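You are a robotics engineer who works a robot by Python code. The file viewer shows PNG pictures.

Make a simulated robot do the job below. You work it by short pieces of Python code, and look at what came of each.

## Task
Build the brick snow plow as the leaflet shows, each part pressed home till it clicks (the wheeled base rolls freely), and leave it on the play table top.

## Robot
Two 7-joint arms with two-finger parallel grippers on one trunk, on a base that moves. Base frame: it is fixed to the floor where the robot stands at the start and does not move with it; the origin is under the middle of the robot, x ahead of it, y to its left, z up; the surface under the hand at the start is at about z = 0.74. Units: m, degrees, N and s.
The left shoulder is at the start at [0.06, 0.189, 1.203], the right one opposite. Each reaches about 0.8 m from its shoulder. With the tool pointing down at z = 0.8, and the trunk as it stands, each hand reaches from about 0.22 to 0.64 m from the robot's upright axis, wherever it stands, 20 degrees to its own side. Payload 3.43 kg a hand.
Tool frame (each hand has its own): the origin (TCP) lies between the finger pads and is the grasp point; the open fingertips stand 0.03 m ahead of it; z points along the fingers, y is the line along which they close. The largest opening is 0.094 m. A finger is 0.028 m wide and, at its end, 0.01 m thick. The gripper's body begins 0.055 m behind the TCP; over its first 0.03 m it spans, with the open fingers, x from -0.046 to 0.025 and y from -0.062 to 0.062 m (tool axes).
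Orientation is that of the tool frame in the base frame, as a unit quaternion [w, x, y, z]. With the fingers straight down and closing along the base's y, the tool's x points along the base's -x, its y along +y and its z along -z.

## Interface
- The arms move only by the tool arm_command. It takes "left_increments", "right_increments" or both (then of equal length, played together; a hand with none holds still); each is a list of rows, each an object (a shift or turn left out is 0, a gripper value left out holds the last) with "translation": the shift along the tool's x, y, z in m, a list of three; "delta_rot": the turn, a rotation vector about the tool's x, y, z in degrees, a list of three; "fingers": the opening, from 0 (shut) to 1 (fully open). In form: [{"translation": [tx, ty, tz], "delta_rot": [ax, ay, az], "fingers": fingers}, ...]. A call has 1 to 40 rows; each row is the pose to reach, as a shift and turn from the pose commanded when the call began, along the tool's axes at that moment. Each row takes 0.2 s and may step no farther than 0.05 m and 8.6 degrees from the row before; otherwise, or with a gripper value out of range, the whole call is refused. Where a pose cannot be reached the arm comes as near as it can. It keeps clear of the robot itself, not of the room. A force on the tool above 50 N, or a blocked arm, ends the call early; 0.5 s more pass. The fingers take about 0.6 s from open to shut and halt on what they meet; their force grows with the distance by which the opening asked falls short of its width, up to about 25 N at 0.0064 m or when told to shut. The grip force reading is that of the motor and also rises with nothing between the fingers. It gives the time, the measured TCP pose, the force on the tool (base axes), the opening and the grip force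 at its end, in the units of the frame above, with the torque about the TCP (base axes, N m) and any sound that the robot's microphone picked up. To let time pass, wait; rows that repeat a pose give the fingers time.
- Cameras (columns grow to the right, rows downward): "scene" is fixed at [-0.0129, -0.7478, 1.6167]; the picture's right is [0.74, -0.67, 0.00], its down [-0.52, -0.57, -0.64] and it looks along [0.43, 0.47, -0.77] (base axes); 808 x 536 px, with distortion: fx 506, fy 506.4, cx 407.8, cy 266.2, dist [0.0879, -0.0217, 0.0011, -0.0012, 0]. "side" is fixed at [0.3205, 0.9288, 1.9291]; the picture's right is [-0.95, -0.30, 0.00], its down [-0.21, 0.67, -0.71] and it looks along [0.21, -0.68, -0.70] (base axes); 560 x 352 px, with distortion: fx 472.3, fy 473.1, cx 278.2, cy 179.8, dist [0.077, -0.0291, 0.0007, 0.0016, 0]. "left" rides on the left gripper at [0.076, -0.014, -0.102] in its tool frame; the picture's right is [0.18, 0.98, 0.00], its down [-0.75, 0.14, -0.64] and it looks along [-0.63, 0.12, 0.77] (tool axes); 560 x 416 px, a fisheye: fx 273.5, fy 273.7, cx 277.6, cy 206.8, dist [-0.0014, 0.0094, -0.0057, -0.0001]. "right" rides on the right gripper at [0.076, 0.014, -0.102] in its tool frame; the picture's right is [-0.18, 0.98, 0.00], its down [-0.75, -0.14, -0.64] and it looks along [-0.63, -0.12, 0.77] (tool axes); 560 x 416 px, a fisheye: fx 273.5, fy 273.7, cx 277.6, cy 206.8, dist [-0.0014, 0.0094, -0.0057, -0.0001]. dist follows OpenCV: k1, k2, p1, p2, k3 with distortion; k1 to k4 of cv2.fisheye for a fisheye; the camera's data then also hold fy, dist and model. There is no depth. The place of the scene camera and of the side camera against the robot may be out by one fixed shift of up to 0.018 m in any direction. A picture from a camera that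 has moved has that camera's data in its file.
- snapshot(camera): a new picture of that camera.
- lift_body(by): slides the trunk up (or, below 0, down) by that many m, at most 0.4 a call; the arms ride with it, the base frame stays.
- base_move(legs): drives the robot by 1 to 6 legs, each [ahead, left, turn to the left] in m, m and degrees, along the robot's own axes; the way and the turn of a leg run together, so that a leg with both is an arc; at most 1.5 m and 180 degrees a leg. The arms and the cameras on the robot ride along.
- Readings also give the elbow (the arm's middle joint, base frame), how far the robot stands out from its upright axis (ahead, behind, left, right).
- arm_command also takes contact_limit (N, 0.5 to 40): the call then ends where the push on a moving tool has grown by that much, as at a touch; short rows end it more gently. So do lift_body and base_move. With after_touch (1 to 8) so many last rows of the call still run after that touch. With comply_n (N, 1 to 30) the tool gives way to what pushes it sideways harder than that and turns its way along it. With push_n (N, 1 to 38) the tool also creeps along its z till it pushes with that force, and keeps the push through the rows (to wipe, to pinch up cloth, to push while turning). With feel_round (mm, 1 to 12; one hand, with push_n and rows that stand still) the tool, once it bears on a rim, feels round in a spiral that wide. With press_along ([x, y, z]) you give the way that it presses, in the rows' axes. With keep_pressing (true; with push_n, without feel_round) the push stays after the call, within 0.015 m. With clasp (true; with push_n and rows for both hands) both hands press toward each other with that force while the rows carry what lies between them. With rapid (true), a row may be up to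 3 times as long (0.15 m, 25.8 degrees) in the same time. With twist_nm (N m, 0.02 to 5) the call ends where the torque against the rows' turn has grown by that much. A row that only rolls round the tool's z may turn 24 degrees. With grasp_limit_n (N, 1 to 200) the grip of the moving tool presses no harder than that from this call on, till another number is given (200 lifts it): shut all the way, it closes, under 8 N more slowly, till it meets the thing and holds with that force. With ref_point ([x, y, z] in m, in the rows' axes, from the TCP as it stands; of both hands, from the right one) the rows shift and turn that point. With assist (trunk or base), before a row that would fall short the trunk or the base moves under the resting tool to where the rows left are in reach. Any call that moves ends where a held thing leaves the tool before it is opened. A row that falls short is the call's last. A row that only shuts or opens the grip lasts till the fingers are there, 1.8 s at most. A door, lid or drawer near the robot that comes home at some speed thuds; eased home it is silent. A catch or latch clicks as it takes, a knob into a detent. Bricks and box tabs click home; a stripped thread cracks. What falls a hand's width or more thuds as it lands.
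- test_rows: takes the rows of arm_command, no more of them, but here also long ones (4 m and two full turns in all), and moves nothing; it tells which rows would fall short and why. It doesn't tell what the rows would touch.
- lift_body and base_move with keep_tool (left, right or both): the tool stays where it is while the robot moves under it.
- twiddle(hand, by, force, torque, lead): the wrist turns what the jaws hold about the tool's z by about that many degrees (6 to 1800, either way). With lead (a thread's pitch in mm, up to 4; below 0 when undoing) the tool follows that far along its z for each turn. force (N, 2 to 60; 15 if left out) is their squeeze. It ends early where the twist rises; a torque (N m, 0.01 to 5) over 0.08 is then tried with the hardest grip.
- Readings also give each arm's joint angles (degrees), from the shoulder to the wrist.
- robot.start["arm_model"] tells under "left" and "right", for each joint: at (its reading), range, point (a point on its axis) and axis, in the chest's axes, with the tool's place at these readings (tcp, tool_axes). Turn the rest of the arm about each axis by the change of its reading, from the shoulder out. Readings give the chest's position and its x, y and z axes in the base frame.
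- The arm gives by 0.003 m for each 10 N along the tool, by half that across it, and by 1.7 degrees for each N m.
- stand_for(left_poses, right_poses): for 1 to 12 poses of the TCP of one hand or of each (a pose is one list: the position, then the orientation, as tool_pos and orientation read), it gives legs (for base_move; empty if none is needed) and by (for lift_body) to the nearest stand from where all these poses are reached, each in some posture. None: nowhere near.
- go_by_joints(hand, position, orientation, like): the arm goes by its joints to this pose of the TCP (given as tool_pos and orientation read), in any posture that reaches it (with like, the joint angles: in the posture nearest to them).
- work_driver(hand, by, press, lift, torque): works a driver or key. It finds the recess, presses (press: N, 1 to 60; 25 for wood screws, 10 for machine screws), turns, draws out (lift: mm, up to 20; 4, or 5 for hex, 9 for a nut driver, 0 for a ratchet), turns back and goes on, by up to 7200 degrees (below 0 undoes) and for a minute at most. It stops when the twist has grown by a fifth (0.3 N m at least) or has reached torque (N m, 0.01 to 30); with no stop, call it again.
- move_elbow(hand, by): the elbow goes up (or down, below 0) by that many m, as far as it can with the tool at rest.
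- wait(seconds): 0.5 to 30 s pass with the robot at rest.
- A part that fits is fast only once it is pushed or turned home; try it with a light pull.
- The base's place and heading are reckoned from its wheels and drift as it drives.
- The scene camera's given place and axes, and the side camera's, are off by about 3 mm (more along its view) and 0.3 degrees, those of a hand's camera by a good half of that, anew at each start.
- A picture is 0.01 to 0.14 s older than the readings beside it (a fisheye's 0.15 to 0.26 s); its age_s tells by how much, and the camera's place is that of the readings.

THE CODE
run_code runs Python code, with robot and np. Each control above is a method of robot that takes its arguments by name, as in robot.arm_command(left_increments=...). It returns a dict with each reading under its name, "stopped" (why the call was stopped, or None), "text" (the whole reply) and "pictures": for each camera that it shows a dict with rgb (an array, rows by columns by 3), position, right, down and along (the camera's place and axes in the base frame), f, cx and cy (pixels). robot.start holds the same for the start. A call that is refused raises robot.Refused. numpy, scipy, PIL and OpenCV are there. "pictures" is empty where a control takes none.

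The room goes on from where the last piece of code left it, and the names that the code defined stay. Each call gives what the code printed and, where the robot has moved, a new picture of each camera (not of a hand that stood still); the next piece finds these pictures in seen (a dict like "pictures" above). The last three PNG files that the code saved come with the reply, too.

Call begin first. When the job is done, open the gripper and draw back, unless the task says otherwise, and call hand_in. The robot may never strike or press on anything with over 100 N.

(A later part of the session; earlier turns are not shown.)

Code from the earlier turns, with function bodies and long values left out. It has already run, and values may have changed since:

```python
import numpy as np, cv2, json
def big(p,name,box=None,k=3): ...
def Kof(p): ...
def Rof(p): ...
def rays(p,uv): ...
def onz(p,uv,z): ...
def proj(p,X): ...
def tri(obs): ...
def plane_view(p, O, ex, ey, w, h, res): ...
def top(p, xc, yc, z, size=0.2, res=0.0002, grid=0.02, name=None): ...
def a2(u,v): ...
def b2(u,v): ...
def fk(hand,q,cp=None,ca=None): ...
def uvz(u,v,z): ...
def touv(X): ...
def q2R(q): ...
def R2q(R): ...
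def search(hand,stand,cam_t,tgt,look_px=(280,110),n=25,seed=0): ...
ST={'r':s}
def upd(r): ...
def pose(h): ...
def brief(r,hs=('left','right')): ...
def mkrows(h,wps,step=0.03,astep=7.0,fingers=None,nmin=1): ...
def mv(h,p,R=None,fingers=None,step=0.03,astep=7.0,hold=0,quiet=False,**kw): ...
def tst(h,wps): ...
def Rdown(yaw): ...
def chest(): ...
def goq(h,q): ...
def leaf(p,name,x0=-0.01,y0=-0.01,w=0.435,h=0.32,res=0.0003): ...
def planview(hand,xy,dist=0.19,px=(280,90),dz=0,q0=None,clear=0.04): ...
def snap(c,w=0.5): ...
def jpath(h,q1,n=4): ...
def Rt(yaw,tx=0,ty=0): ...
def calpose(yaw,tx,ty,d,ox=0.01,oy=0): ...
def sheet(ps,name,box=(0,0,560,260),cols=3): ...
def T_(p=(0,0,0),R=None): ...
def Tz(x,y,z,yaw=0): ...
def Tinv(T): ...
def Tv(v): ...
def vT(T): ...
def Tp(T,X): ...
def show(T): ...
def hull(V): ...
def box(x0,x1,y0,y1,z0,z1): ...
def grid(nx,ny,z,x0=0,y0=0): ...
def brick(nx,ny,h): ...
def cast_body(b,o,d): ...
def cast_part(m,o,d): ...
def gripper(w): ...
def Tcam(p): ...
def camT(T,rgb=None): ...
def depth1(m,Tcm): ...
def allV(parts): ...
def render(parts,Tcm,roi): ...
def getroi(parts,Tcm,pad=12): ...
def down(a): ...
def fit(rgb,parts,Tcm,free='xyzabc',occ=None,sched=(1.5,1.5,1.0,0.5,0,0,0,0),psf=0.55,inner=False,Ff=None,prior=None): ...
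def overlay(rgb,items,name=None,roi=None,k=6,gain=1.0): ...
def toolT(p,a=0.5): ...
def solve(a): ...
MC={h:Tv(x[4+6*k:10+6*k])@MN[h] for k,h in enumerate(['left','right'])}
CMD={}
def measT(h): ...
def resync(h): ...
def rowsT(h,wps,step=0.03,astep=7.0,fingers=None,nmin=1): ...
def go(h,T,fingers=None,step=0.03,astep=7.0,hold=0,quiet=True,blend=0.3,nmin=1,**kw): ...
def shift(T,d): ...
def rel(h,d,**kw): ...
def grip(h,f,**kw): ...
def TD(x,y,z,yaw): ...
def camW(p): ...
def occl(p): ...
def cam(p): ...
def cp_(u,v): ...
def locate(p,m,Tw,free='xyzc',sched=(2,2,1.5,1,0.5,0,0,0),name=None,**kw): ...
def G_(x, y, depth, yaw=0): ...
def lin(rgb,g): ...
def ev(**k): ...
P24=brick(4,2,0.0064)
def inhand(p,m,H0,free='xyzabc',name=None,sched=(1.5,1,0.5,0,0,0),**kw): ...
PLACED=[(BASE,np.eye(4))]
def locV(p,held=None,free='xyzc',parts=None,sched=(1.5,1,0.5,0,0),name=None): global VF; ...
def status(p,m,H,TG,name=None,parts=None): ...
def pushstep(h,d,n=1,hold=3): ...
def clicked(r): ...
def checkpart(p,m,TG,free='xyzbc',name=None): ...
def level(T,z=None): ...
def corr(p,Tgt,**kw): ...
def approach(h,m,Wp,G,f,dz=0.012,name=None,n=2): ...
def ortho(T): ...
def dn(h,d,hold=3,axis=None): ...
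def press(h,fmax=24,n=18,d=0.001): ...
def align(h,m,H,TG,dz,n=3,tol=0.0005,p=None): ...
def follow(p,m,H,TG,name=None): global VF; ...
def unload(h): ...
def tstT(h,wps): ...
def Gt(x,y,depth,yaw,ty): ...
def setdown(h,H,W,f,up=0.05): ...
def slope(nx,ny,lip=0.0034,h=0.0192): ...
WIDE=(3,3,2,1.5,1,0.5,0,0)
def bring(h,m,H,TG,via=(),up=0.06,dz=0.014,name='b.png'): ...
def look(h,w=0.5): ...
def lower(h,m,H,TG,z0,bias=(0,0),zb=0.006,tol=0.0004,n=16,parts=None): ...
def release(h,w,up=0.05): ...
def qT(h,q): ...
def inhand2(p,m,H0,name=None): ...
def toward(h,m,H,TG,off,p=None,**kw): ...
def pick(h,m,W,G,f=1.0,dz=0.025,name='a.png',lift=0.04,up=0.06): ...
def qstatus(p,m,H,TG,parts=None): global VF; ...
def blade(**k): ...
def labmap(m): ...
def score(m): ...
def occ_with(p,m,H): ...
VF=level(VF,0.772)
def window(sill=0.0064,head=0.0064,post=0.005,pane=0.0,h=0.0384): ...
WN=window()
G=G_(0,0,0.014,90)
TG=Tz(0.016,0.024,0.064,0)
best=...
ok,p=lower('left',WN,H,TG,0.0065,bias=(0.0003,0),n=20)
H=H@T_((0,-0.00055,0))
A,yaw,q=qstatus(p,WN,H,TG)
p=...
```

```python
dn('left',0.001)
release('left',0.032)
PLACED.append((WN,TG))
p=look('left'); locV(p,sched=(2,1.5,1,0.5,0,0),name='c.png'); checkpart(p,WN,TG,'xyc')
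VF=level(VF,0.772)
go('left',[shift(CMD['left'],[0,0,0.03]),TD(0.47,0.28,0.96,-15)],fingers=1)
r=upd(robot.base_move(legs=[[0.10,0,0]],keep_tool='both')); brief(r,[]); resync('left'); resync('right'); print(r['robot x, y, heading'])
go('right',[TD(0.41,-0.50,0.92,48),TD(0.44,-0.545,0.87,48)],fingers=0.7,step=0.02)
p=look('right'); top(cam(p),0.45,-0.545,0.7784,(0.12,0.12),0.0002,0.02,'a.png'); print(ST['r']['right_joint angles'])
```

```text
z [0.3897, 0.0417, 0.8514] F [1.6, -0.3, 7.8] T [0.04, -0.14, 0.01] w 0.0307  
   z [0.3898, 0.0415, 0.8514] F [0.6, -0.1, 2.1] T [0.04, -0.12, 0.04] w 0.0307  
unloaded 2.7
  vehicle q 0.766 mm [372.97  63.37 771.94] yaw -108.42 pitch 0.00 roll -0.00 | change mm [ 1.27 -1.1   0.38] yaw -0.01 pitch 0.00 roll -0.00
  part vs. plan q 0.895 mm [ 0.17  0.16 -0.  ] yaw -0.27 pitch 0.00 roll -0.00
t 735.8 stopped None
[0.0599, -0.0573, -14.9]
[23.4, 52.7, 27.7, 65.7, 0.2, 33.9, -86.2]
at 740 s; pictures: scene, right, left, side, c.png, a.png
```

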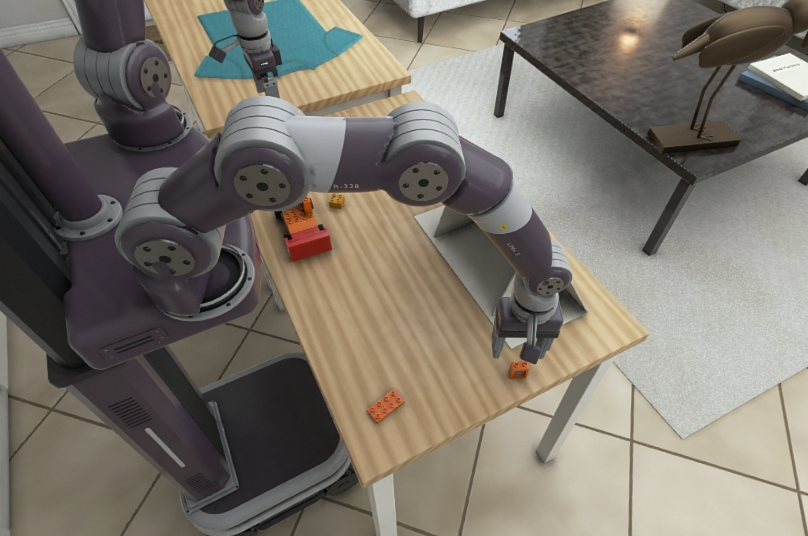

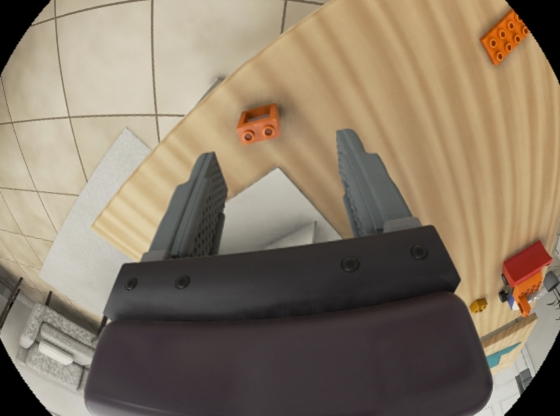

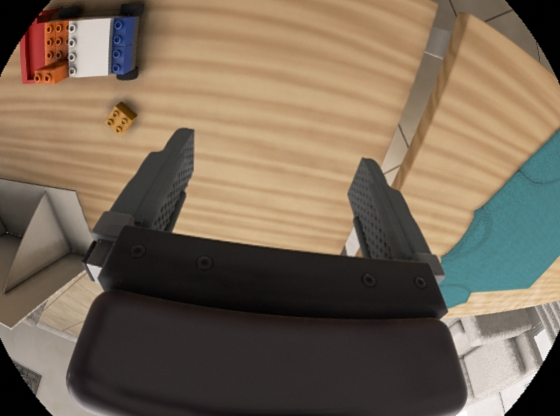

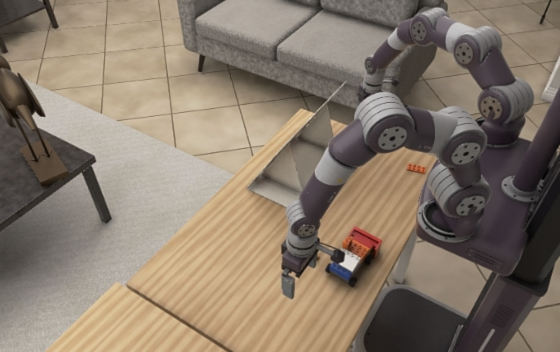

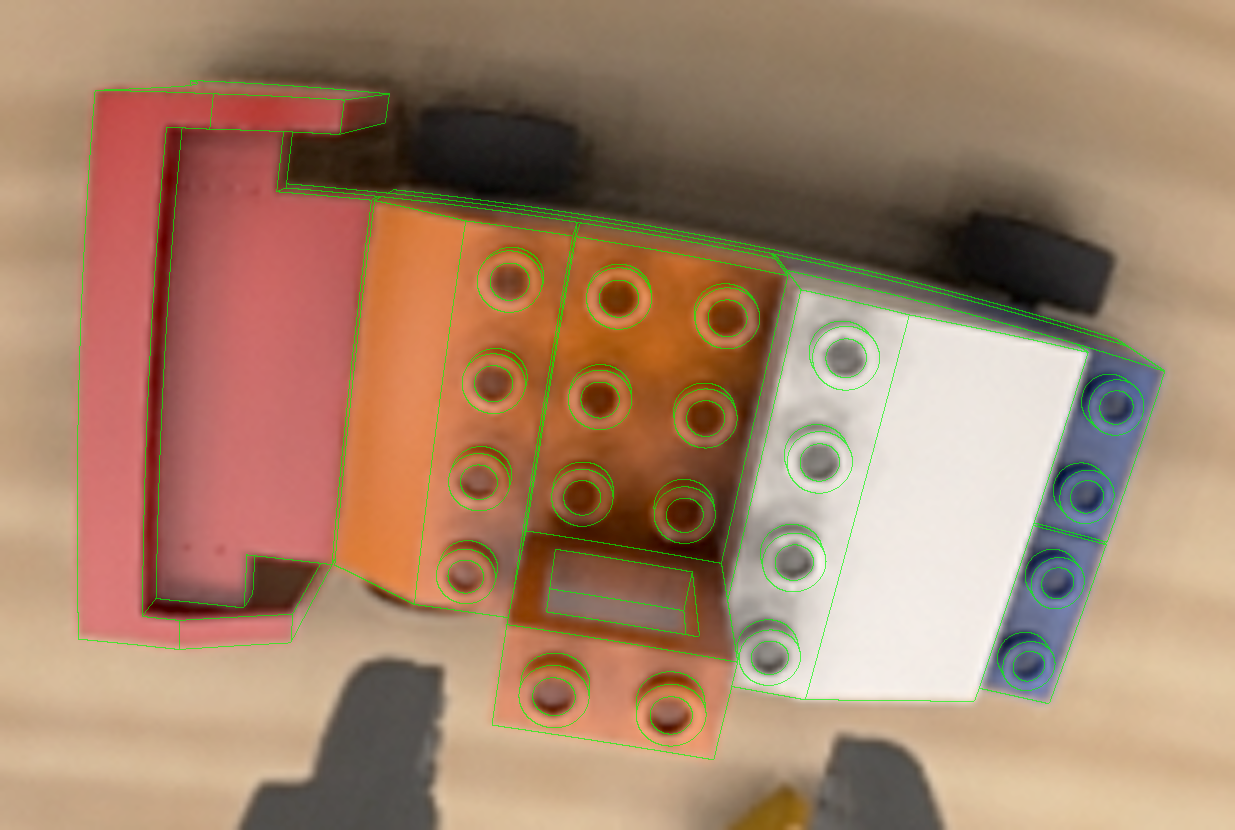

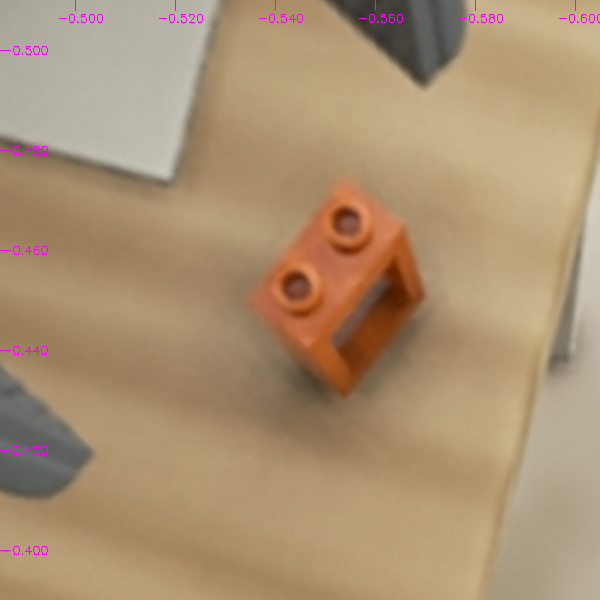

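```python
Wn=locate(p,WN,Tz(0.458,-0.550,0.7784,-37.6),sched=WIDE)
G=G_(0,0,0.014,90)
p,Wn=approach('right',WN,level(Wn,0.7784),G,0.5,dz=0.028,n=2)
Wn=locate(p,WN,level(Wn,0.7784),'xyc',sched=(1,0.5,0,0))
H0=Tinv(toolT(p))@Wn; H0[1,3]=0
r=grip('right',0); print(r['right_gripper_width'],r['right_tool_pos'])
rel('right',[0,0,0.05],step=0.01)
go('right',TD(0.38,-0.42,0.90,30),step=0.02)
p=look('right'); H=inhand(p,WN,H0,'xyc',sched=(2,1.5,1,0.5,0,0,0),name='a.png'); inhand(p,WN,H,'xyzc',sched=(0,0,0)); inhand(p,WN,H,'xyc',sched=(0,0,0),inner=True); print(show(G@H))
r=upd(robot.base_move(legs=[[-0.10,0,0]],keep_tool='both')); brief(r,[]); resync('left'); resync('right'); print(r['robot x, y, heading'])
TG=Tz(0.016,-0.024,0.064,0)
p=bring('right',WN,H,TG,dz=0.022,up=0.06); print(ST['r']['right_joint angles'])
H2=inhand(p,WN,H,'xyc',sched=(0,0,0),inner=True)
```

```text
fit q 0.759 mm [ 457.08 -550.3   779.62] yaw -37.97 pitch -0.00 roll -0.00 | moved 1.6
  fit q 0.651 mm [ 458.47 -549.48  777.84] yaw -38.38 pitch 0.00 roll 0.00 | moved 1.7
  corr (tool) mm [-0.21 -1.43 25.84] deg [ 0.   -0.    0.48]
  fit q 0.668 mm [ 458.27 -549.61  776.43] yaw -38.36 pitch 0.00 roll 0.00 | moved 1.4
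  tool vs. grasp mm [ 0.6  -1.23 -2.85] yaw 0.02 pitch 0.18 roll -0.28 TCP [ 0.4589 -0.5508  0.7953]
  corr (tool) mm [-0.61  1.22  2.86] deg [ 0.07 -0.05 -0.02]
  fit q 0.653 mm [ 458.54 -549.41  777.25] yaw -38.44 pitch 0.00 roll 0.00 | moved 0.9
  tool vs. grasp mm [-0.21 -0.33 -0.06] yaw -0.09 pitch 0.12 roll -0.30 TCP [ 0.4589 -0.5495  0.7933]
  fit q 0.634 mm [ 458.02 -549.84  778.4 ] yaw -38.51 pitch 0.00 roll 0.00 | moved 0.7
0.0309 [0.4587, -0.5491, 0.7936]
  inhand q 0.593 change (part axes): mm [ 0.1   0.51 -0.  ] yaw -0.09 pitch -0.00 roll 0.00
  inhand q 0.593 change (part axes): mm [ 0.04  0.17 -0.31] yaw -0.01 pitch 0.00 roll -0.00
  inhand q 0.667 change (part axes): mm [ 0.04 -0.05 -0.  ] yaw 0.02 pitch 0.00 roll -0.00
mm [ 0.1  -0.33  1.09] yaw -0.25 pitch -0.30 roll 0.12
t 753.8 stopped None
[-0.0337, -0.0341, -15.0]
  vehicle q 0.793 mm [374.03  64.3  771.58] yaw -108.46 pitch 0.00 roll 0.00 | change mm [-1.22  0.71 -0.42] yaw -0.04 pitch 0.00 roll 0.00
  corr (tool) mm [-1.92  1.55 11.69] deg [ 0.    0.   -0.03]
  vehicle q 0.769 mm [373.66  63.83 771.8 ] yaw -108.37 pitch 0.00 roll 0.00 | change mm [ 0.57 -0.2   0.22] yaw 0.10 pitch 0.00 roll 0.00
  part rel. target mm [ 0.62  0.96 22.83] yaw -0.04 pitch 0.10 roll 0.23
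[-52.1, 51.4, 27.9, 67.0, 0.3, 33.3, 55.2]
  inhand q 0.673 change (part axes): mm [-0.05  0.06 -0.  ] yaw 0.12 pitch 0.00 roll -0.00
at 762 s; pictures: scene, right, side, a.png, b.png
```

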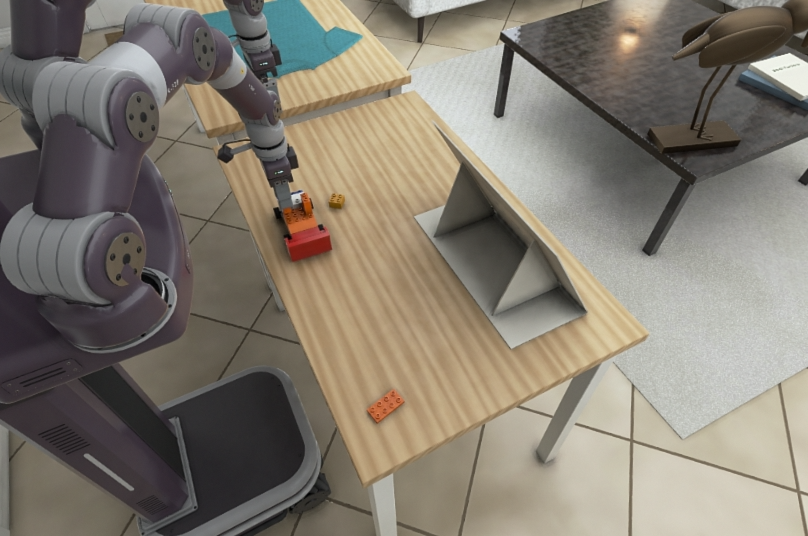

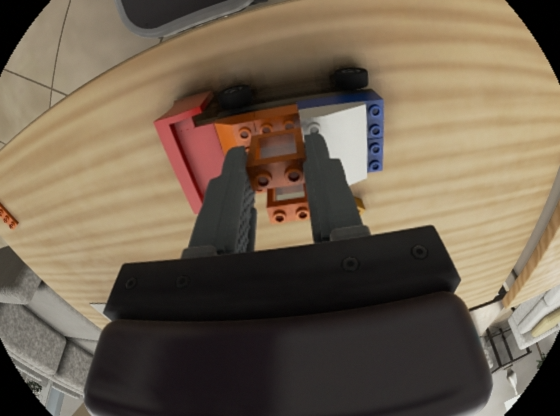

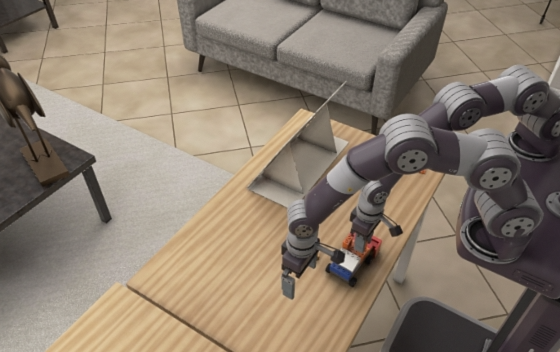

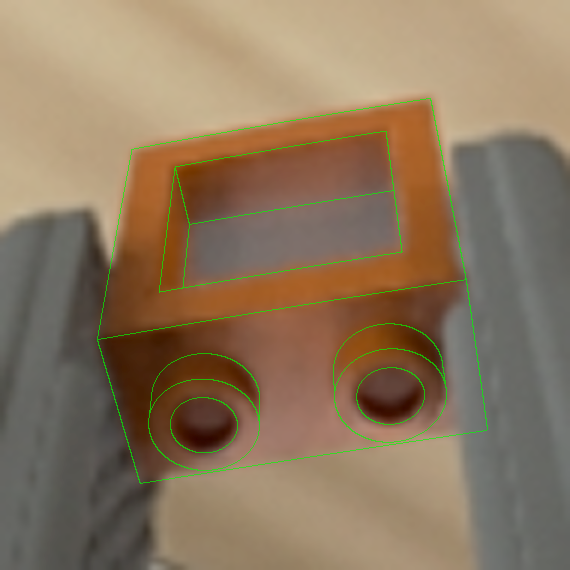

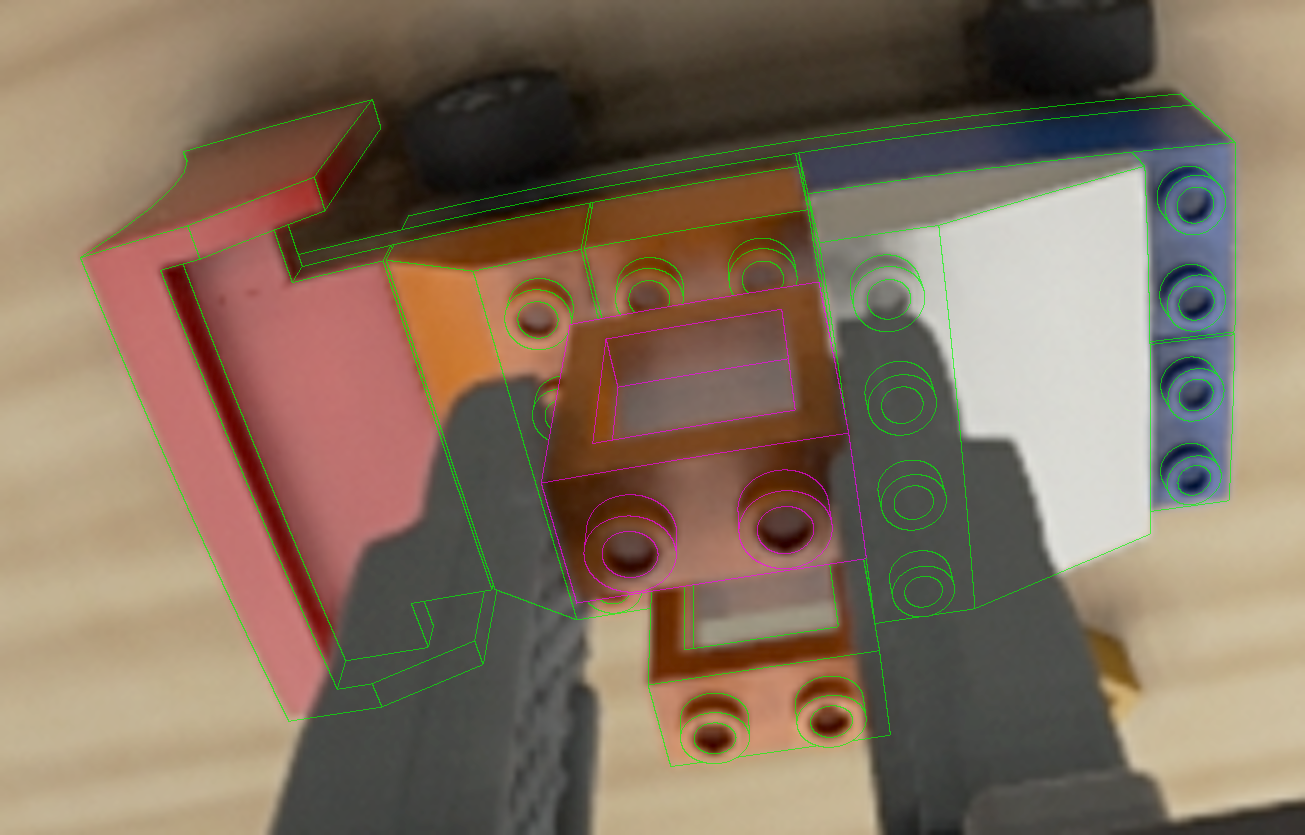

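```python
def lower(h,m,H,TG,z0,bias=(0,0),zb=0.006,tol=0.0004,n=16,parts=None):
    for i in range(n):
        p=look(h); A,yaw,q=qstatus(p,m,H,TG,parts)
        if q<0.45: print('poor fit'); return False,p
        b=np.array(bias) if A[2]>zb else np.zeros(2)
        e=A[:2]-b; good=np.abs(e).max()<tol and abs(yaw)<0.45
        touch=p['Fz']>2.2
        if touch and np.abs(A[:2]).max()<tol*1.15 and abs(yaw)<0.5 and A[2]<0.0052: return True,p
        if A[2]<0.0037 and np.abs(A[:2]).max()<0.0007 and abs(yaw)<0.7: return True,p
        if touch: dz=0.001+p['Fz']*0.0003
        elif A[2]>z0+0.0012: dz=z0-A[2]
        elif good or (A[2]<zb and np.abs(e).max()<2*tol and A[2]>0.005): dz=-0.0013
        else: dz=0
        g=0.9 if np.abs(e).max()>0.0015 else 0.6
        d=VF[:3,:3]@np.r_[-g*e,dz]; c=(CMD[h]@H)[:3,3]
        Rz=Tz(0,0,0,-yaw*(0.5 if abs(yaw)>0.3 else 0))
        T=shift(T_(c)@Rz@T_(-c)@CMD[h],d)
        rows=rowsT(h,[T],0.003); rows+=[rows[-1]]
        r=upd(robot.arm_command(**{h+'_increments':rows})); CMD[h]=T
        if r['stopped'] or 'heard' in r['text']: brief(r,[h])
        if r['stopped']: resync(h); return False,p
    return False,p
H=H2
toward('right',WN,H,TG,(0.002,0,0.017),p=p)
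toward('right',WN,H,TG,(0.0015,0,0.008),step=0.003,contact_limit=5)
ok,p=lower('right',WN,H,TG,0.0065,bias=(0.0003,0),n=16)
print(ok)
if ok:
    print('click',press('right',fmax=13))
    p=look('right'); follow(p,WN,H,TG,'a.png')
```

```text
corr (tool) mm [ 0.98 -1.43  5.82] deg [0.   0.   0.08]
  q 0.77 err(veh) mm [ 1.31  0.78 17.15] yaw 0.09 tilt 0.09 -0.05 Fz 0.3
  corr (tool) mm [ 0.75 -0.24  9.15] deg [-0.    0.    0.09]
  q 0.77 err(veh) mm [0.1  0.05 7.77] yaw 0.13 tilt 0.19 -0.08 Fz 0.1
  q 0.79 err(veh) mm [ 0.56 -0.79  6.8 ] yaw 0.07 tilt 0.12 -0.08 Fz 0.6
  q 0.79 err(veh) mm [ 0.56 -0.78  6.79] yaw 0.08 tilt 0.12 -0.08 Fz -0.7
  q 0.78 err(veh) mm [ 0.53 -0.31  6.81] yaw 0.10 tilt 0.12 -0.08 Fz 0.1
  q 0.78 err(veh) mm [0.55 0.11 4.87] yaw 0.11 tilt 0.14 -0.01 Fz 0.5
  q 0.78 err(veh) mm [0.47 0.6  4.86] yaw 0.12 tilt 0.14 -0.01 Fz -1.1
  q 0.78 err(veh) mm [0.47 0.61 4.85] yaw 0.12 tilt 0.14 -0.01 Fz -0.1
  q 0.79 err(veh) mm [0.06 0.12 4.91] yaw 0.14 tilt 0.14 -0.01 Fz 0.1
  q 0.79 err(veh) mm [0.45 0.03 3.71] yaw 0.06 tilt 0.07 -0.04 Fz 0.4
  q 0.79 err(veh) mm [ 0.41 -0.02  3.73] yaw 0.06 tilt 0.14 -0.07 Fz -0.4
  q 0.79 err(veh) mm [ 0.41 -0.04  3.73] yaw 0.04 tilt 0.15 -0.07 Fz 0.1
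  q 0.79 err(veh) mm [ 0.41 -0.04  3.73] yaw 0.04 tilt 0.14 -0.07 Fz 0.3
  q 0.79 err(veh) mm [ 0.41 -0.04  3.73] yaw 0.04 tilt 0.14 -0.07 Fz -1.3
  q 0.78 err(veh) mm [ 0.35 -0.06  3.41] yaw 0.02 tilt 0.21 -0.05 Fz 2.4
True
   z [0.3468, 0.0601, 0.854] F [0.4, 1.2, 3.1] T [0.01, 0.03, -0.01] w 0.0309  
   z [0.3466, 0.0602, 0.8536] F [0.7, -0.8, 3.4] T [-0.05, -0.04, -0.01] w 0.0309  
   z [0.3458, 0.0593, 0.8543] F [-0.7, 0.2, 5.6] T [-0.03, 0.04, -0.02] w 0.0309  
   z [0.3456, 0.0598, 0.8516] F [1.7, -0.3, 5.3] T [0.0, -0.09, -0.01] w 0.0309  
   z [0.3455, 0.0596, 0.8513] F [1.2, -0.6, 4.9] T [-0.04, -0.09, -0.01] w 0.0309  
   z [0.3463, 0.0581, 0.8517] F [2.0, -1.2, 3.9] T [-0.04, -0.04, -0.02] w 0.0309 ['heard: click'] 
click True
  vehicle q 0.781 mm [373.8   65.61 772.42] yaw -108.37 pitch 0.00 roll 0.00 | change mm [-0.47 -0.2   0.22] yaw 0.04 pitch 0.00 roll -0.00
  part rel. target mm [ 0.33 -0.21  0.25] yaw -0.04 pitch -0.11 roll 0.36
at 786 s; pictures: scene, right, side, a.png
```

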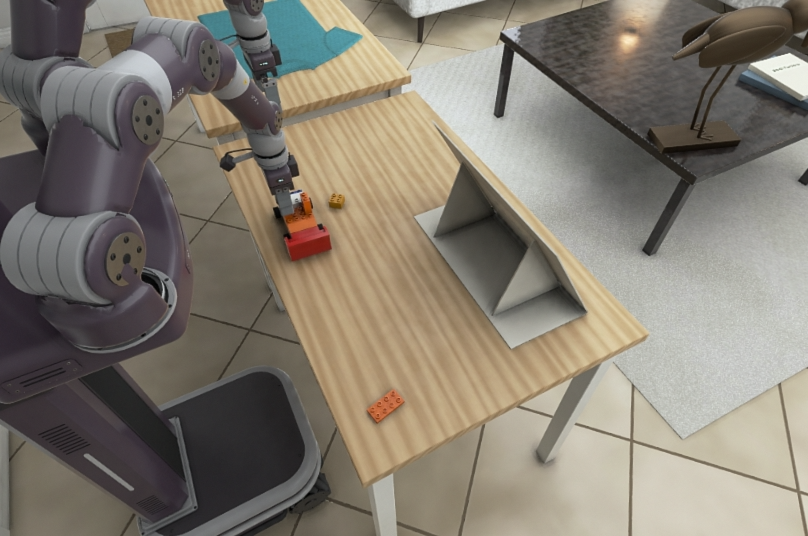

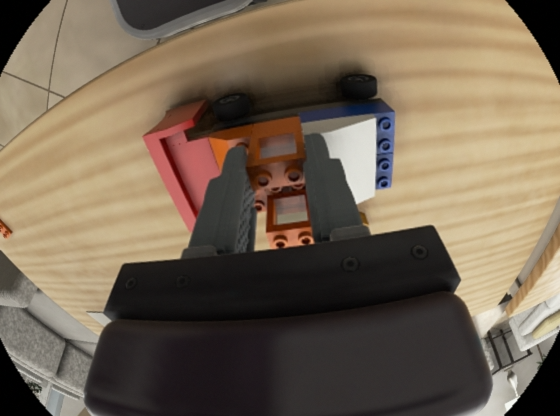

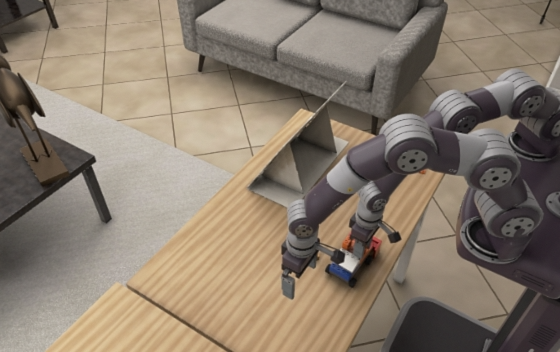

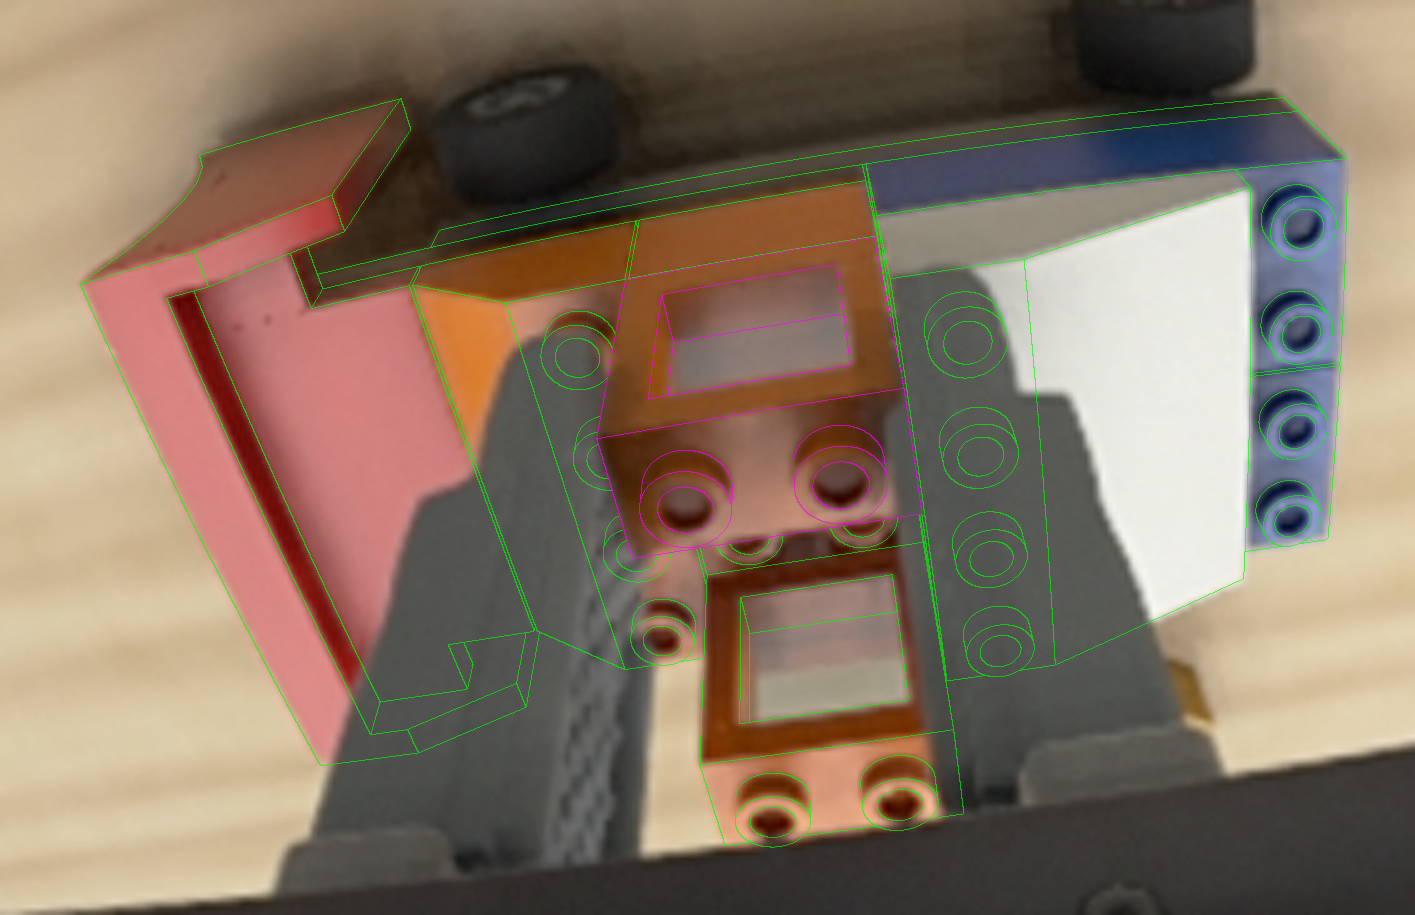

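```python
dn('right',0.001); dn('right',0.001)
release('right',0.032)
PLACED.append((WN,TG))
p=look('right'); locV(p,sched=(2,1.5,1,0.5,0,0),name='c.png'); checkpart(p,WN,TG,'xyc')
VF=level(VF,0.772)
go('right',[shift(CMD['right'],[0,0,0.02]),TD(0.36,-0.25,0.92,-60)],fingers=0.9)
r=upd(robot.base_move(legs=[[-0.02,0.10,0]],keep_tool='both')); brief(r,[]); resync('left'); resync('right'); print(r['robot x, y, heading'])
go('right',TD(0.25,-0.42,0.87,-91)); print(ST['r']['right_joint angles'])
G=G_(0,0,0.005,-90)
H=pick('right',P24,Tz(0.231,-0.4215,0.7464,-1),G,f=0.9,dz=0.014)
```

```text
z [0.3462, 0.0602, 0.8518] F [1.1, -0.2, 9.7] T [-0.06, -0.03, -0.03] w 0.0309  
   z [0.3463, 0.06, 0.8517] F [-0.6, 0.0, 9.7] T [-0.04, 0.08, -0.02] w 0.0309  
   z [0.3464, 0.0602, 0.8518] F [-1.0, -0.1, 6.7] T [0.02, 0.01, 0.01] w 0.0309  
   z [0.3454, 0.0569, 0.8518] F [0.5, 0.3, -0.6] T [-0.03, 0.03, -0.01] w 0.0309  
unloaded -0.1
  vehicle q 0.792 mm [373.32  65.8  771.44] yaw -108.25 pitch -0.00 roll 0.00 | change mm [-0.03 -0.52 -0.98] yaw 0.11 pitch 0.00 roll 0.00
  part vs. plan q 0.881 mm [ 0.34  0.03 -0.  ] yaw 0.20 pitch 0.00 roll 0.00
t 799.9 stopped None
[-0.0287, 0.0706, -14.7]
[32.5, 40.3, 37.1, 81.6, 0.1, 20.9, 43.5]
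  first fit 0.12 mm [ 229.7  -425.17  745.59] yaw -2.11 pitch 0.00 roll 0.00
Traceback (most recent call last):
  File "code80", line 11, in <module>
    H=pick('right',P24,Tz(0.231,-0.4215,0.7464,-1),G,f=0.9,dz=0.014)
  File "code56", line 12, in pick
    overlay(p['rgb'],[(m,T,(0,255,0))],name,k=4); raise Exception('doubtful fit')
                                                  ^^^^^^^^^^^^^^^^^^^^^^^^^^^^^^^
Exception: doubtful fit
at 804 s; pictures: scene, right, side, c.png, a.png
```

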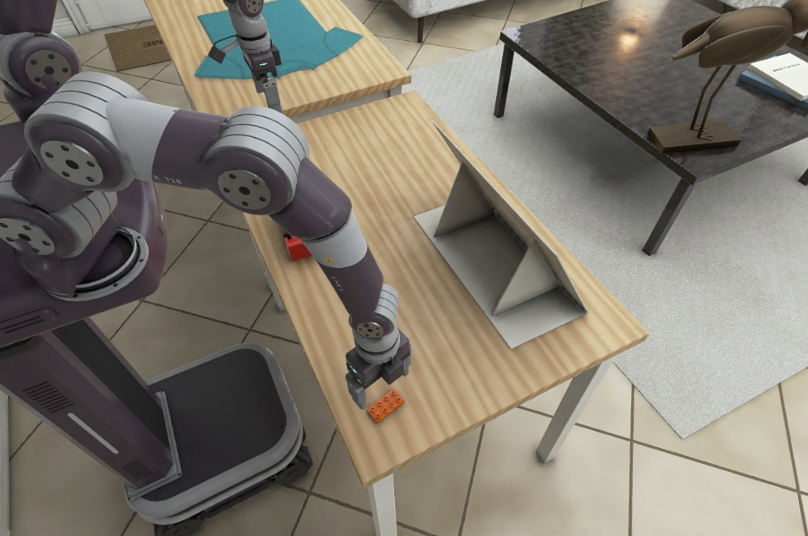

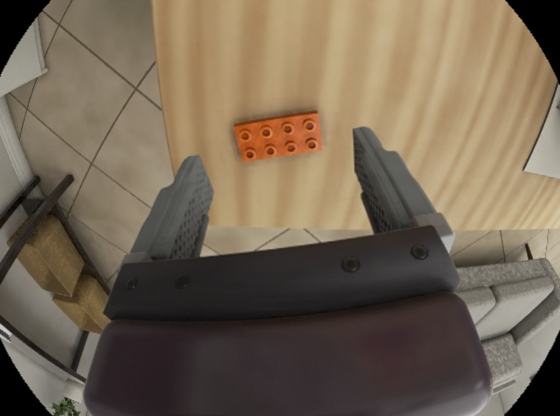

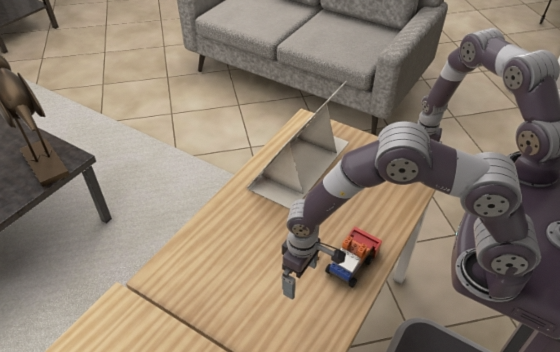

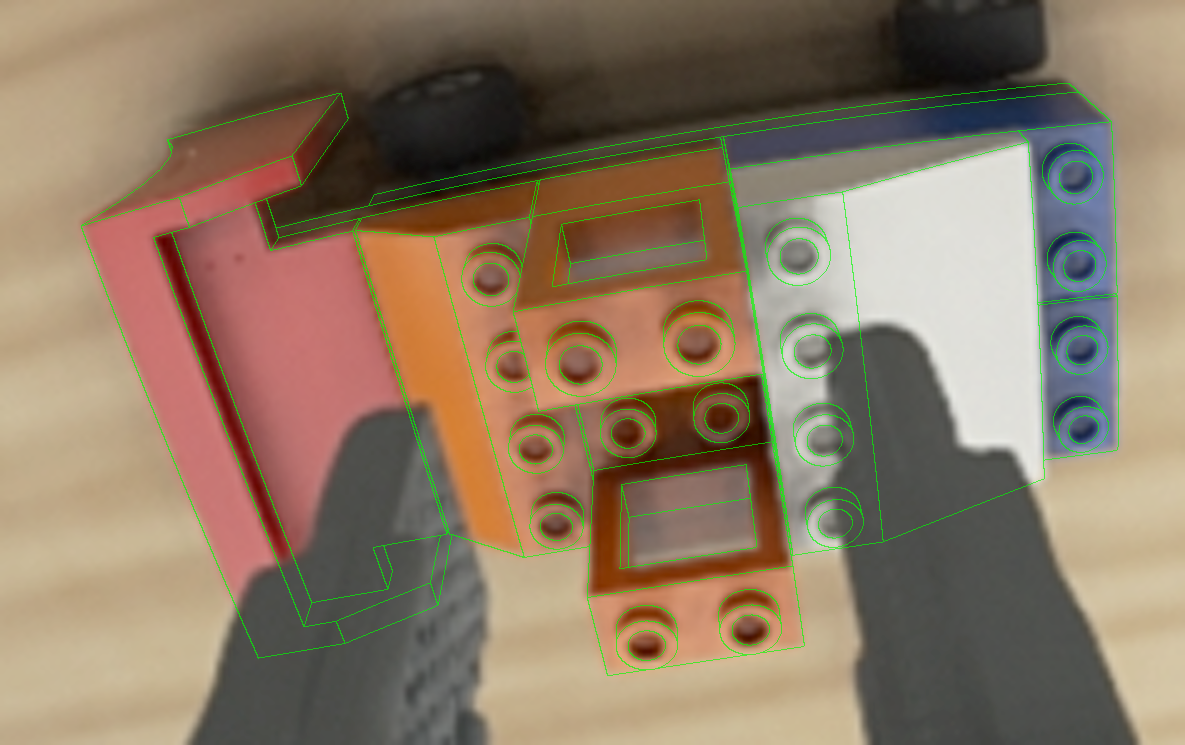

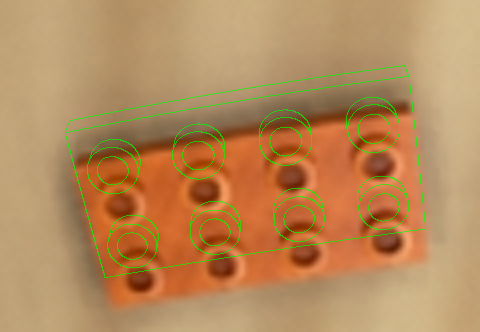

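```python
p=look('right'); S=onz(cam(p),[(245,135),(310,125),(250,154),(312,144)],0.7504); d=S[1]-S[0]+S[3]-S[2]
Wr=locate(p,P24,Tz(*S.mean(0)[:2],0.7464,np.degrees(np.arctan2(d[1],d[0]))),sched=WIDE)
drift=Wr[:3,3]-np.array([0.231,-0.4215,0.7464]); print(drift)
H=pick('right',P24,level(Wr,0.7464),G,f=0.9,dz=0.014)
TG=Tz(0.016,0,0.0704,90)
print(show(VF@TG@Tinv(H)))
rel('right',[0,0,0.11],step=0.02)
go('right',VF@T_((0,0,0.055))@TG@Tinv(H),step=0.02)
p=look('right'); top(cam(p),0.375,0.06,0.8104,(0.14,0.18),0.0002,0.02,'b.png'); print(Tp(VF,[[-0.008,-0.024,0.0424],[-0.008,0.024,0.0424]]))
```

```text
fit q 0.828 mm [ 229.32 -431.95  746.68] yaw -2.11 pitch 0.00 roll -0.00 | moved 0.7
[-0.0017 -0.0104  0.0003]
  first fit 0.831 mm [ 229.23 -431.22  746.42] yaw -2.12 pitch 0.00 roll 0.00
  fit q 0.833 mm [ 229.92 -431.86  745.76] yaw -2.17 pitch 0.00 roll 0.00 | moved 1.1
  corr (tool) mm [ 0.23  1.79 15.62] deg [0.  0.  0.2]
  fit q 0.81 mm [ 229.63 -431.89  746.91] yaw -2.25 pitch 0.00 roll 0.00 | moved 1.2
  tool vs. grasp mm [1.44 0.96 0.03] yaw 0.32 pitch -0.17 roll -0.17 TCP [ 0.2306 -0.4305  0.7719]
  width 0.0632 [0.3, 0.5, -0.3]
  inhand q 0.733 change (part axes): mm [-0.03 -0.85 -0.44] yaw -0.50 pitch 0.00 roll 0.00
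  inhand q 0.736 change (part axes): mm [0.03 0.09 0.13] yaw 0.20 pitch -0.40 roll 0.17
  joints [35.7, 49.2, 38.2, 76.0, -0.2, 16.5, 42.3]
mm [368.97  52.8  867.81] yaw 71.93 pitch 0.17 roll 179.83
[[0.353  0.0809 0.8144]
 [0.3986 0.0659 0.8144]]
at 820 s; pictures: scene, right, side, a.png, b.png
```

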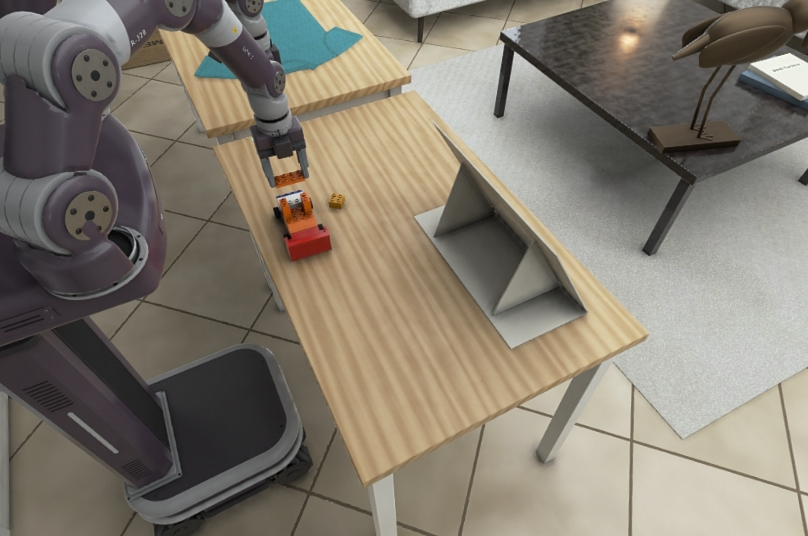

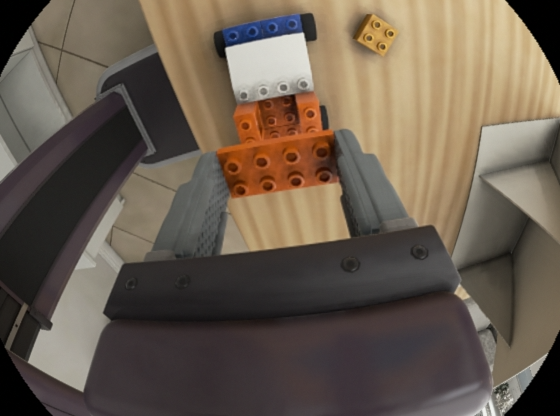

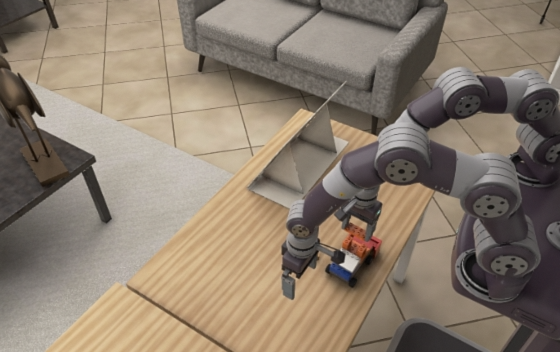

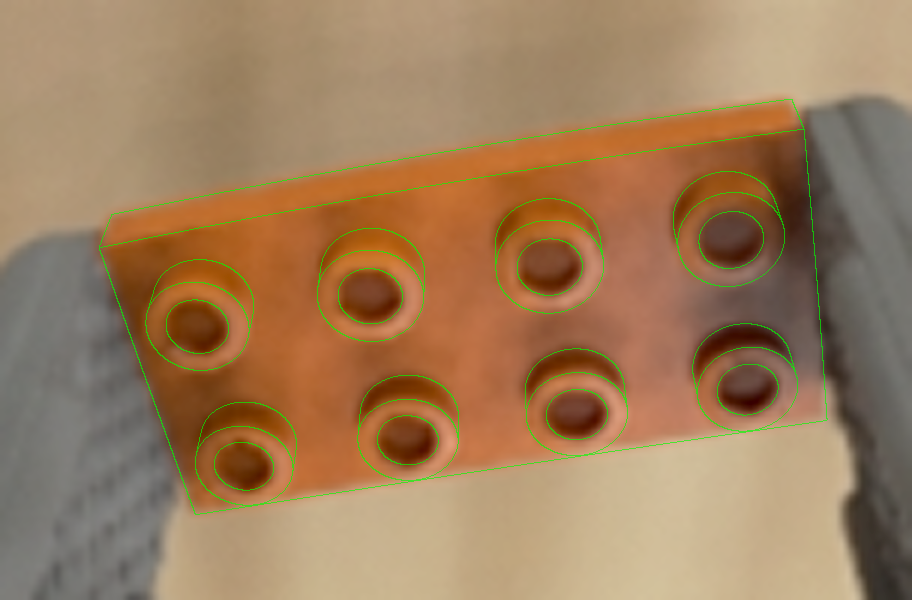

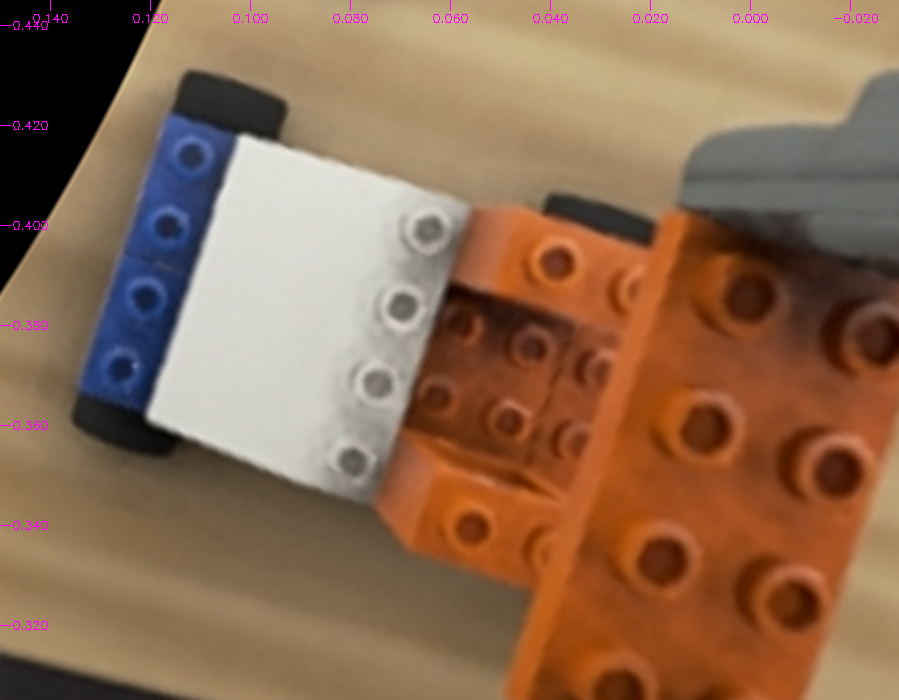

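```python
locV(p,(P24,H),sched=WIDE); H2=inhand(p,P24,H,'xyzc',sched=(0,0,0),inner=True); H=H@Tv(0.6*vT(Tinv(H)@H2))
toward('right',P24,H,TG,(0,0,0.015),p=p)
p=look('right'); status(p,P24,H,TG,'b.png')
ok,p=lower('right',P24,H,TG,0.0062,n=16)
print(ok)
if ok:
    print('click',press('right',fmax=18))
    p=look('right'); H2=inhand(p,P24,H,'xyzc',sched=(1,0.5,0,0),inner=True); follow(p,P24,H2,TG,'a.png')
```

```text
vehicle q 0.806 mm [373.93  65.46 772.44] yaw -108.30 pitch 0.00 roll 0.00 | change mm [0.13 0.69 0.44] yaw -0.05 pitch 0.00 roll 0.00
  inhand q 0.73 change (part axes): mm [0.04 0.09 0.12] yaw 0.11 pitch 0.00 roll -0.00
  corr (tool) mm [-1.83  0.44 40.25] deg [ 0.02 -0.   -0.07]
  vehicle q 0.741 mm [373.91  64.53 772.2 ] yaw -108.33 pitch 0.00 roll 0.00 | change mm [ 0.89  0.27 -0.24] yaw -0.03 pitch 0.00 roll -0.00
  part rel. target mm [ 1.75 -1.15 16.27] yaw -0.05 pitch -0.24 roll -0.01
  q 0.76 err(veh) mm [ 1.    1.75 16.39] yaw -0.06 tilt -0.01 -0.24 Fz 0.1
  q 0.74 err(veh) mm [ 0.27 -0.18  6.26] yaw 0.00 tilt -0.01 -0.27 Fz 0.7
  q 0.74 err(veh) mm [0.13 0.41 4.49] yaw -0.01 tilt -0.02 -0.26 Fz 0.0
  q 0.74 err(veh) mm [-0.49 -1.02  4.39] yaw -0.02 tilt -0.04 -0.24 Fz 0.3
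  q 0.73 err(veh) mm [ 0.75 -0.17  4.6 ] yaw -0.01 tilt -0.02 -0.27 Fz -1.1
  q 0.73 err(veh) mm [ 0.81 -0.14  4.51] yaw -0.03 tilt -0.02 -0.27 Fz -0.6
  q 0.74 err(veh) mm [-0.58  0.14  4.75] yaw -0.03 tilt 0.01 -0.32 Fz -0.2
  q 0.73 err(veh) mm [0.35 0.27 4.76] yaw -0.02 tilt -0.01 -0.24 Fz -1.0
  q 0.73 err(veh) mm [ 0.51 -0.22  3.96] yaw -0.01 tilt -0.03 -0.29 Fz -0.5
  q 0.73 err(veh) mm [ 0.69 -0.22  3.81] yaw -0.04 tilt -0.03 -0.29 Fz 0.7
  q 0.73 err(veh) mm [0.65 0.07 3.91] yaw -0.08 tilt -0.01 -0.15 Fz 0.3
  q 0.73 err(veh) mm [ 0.51 -0.1   3.8 ] yaw -0.02 tilt 0.00 -0.20 Fz 1.2
  q 0.73 err(veh) mm [ 0.68 -0.14  3.66] yaw -0.03 tilt 0.00 -0.20 Fz 1.1
True
   z [0.3702, 0.0536, 0.8717] F [-1.9, 0.4, 4.8] T [0.03, 0.09, -0.01] w 0.0632  
   z [0.3702, 0.0536, 0.8717] F [-1.6, 1.1, 4.5] T [0.03, 0.1, -0.01] w 0.0632  
   z [0.3709, 0.0538, 0.8702] F [-1.7, 1.1, 8.9] T [-0.02, 0.05, 0.03] w 0.0632  
   z [0.3709, 0.0538, 0.8702] F [-1.7, 0.4, 9.0] T [0.03, 0.05, 0.02] w 0.0632  
   z [0.3714, 0.0543, 0.8701] F [-3.2, 0.3, 8.9] T [0.01, 0.1, -0.01] w 0.0632  
   z [0.3708, 0.0539, 0.8689] F [-2.3, 0.4, 8.5] T [0.04, 0.06, -0.03] w 0.0632  
   z [0.3708, 0.0537, 0.868] F [-1.4, 1.0, 9.2] T [0.03, 0.06, -0.01] w 0.0632  
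   z [0.3709, 0.0537, 0.8679] F [-1.1, 0.5, 11.3] T [0.08, 0.14, 0.01] w 0.0632  
   z [0.371, 0.0538, 0.8678] F [-2.4, 1.1, 13.6] T [0.1, 0.22, 0.0] w 0.0632 ['heard: click'] 
click True
  inhand q 0.737 change (part axes): mm [-0.    0.04  0.07] yaw 0.07 pitch 0.00 roll 0.00
  vehicle q 0.728 mm [375.12  67.55 771.27] yaw -108.37 pitch 0.00 roll 0.00 | change mm [-0.26 -0.34 -0.01] yaw -0.03 pitch 0.00 roll 0.00
  part rel. target mm [ 0.35 -0.49  0.45] yaw 0.03 pitch 0.00 roll 0.19
at 845 s; pictures: scene, right, side, b.png, a.png
```

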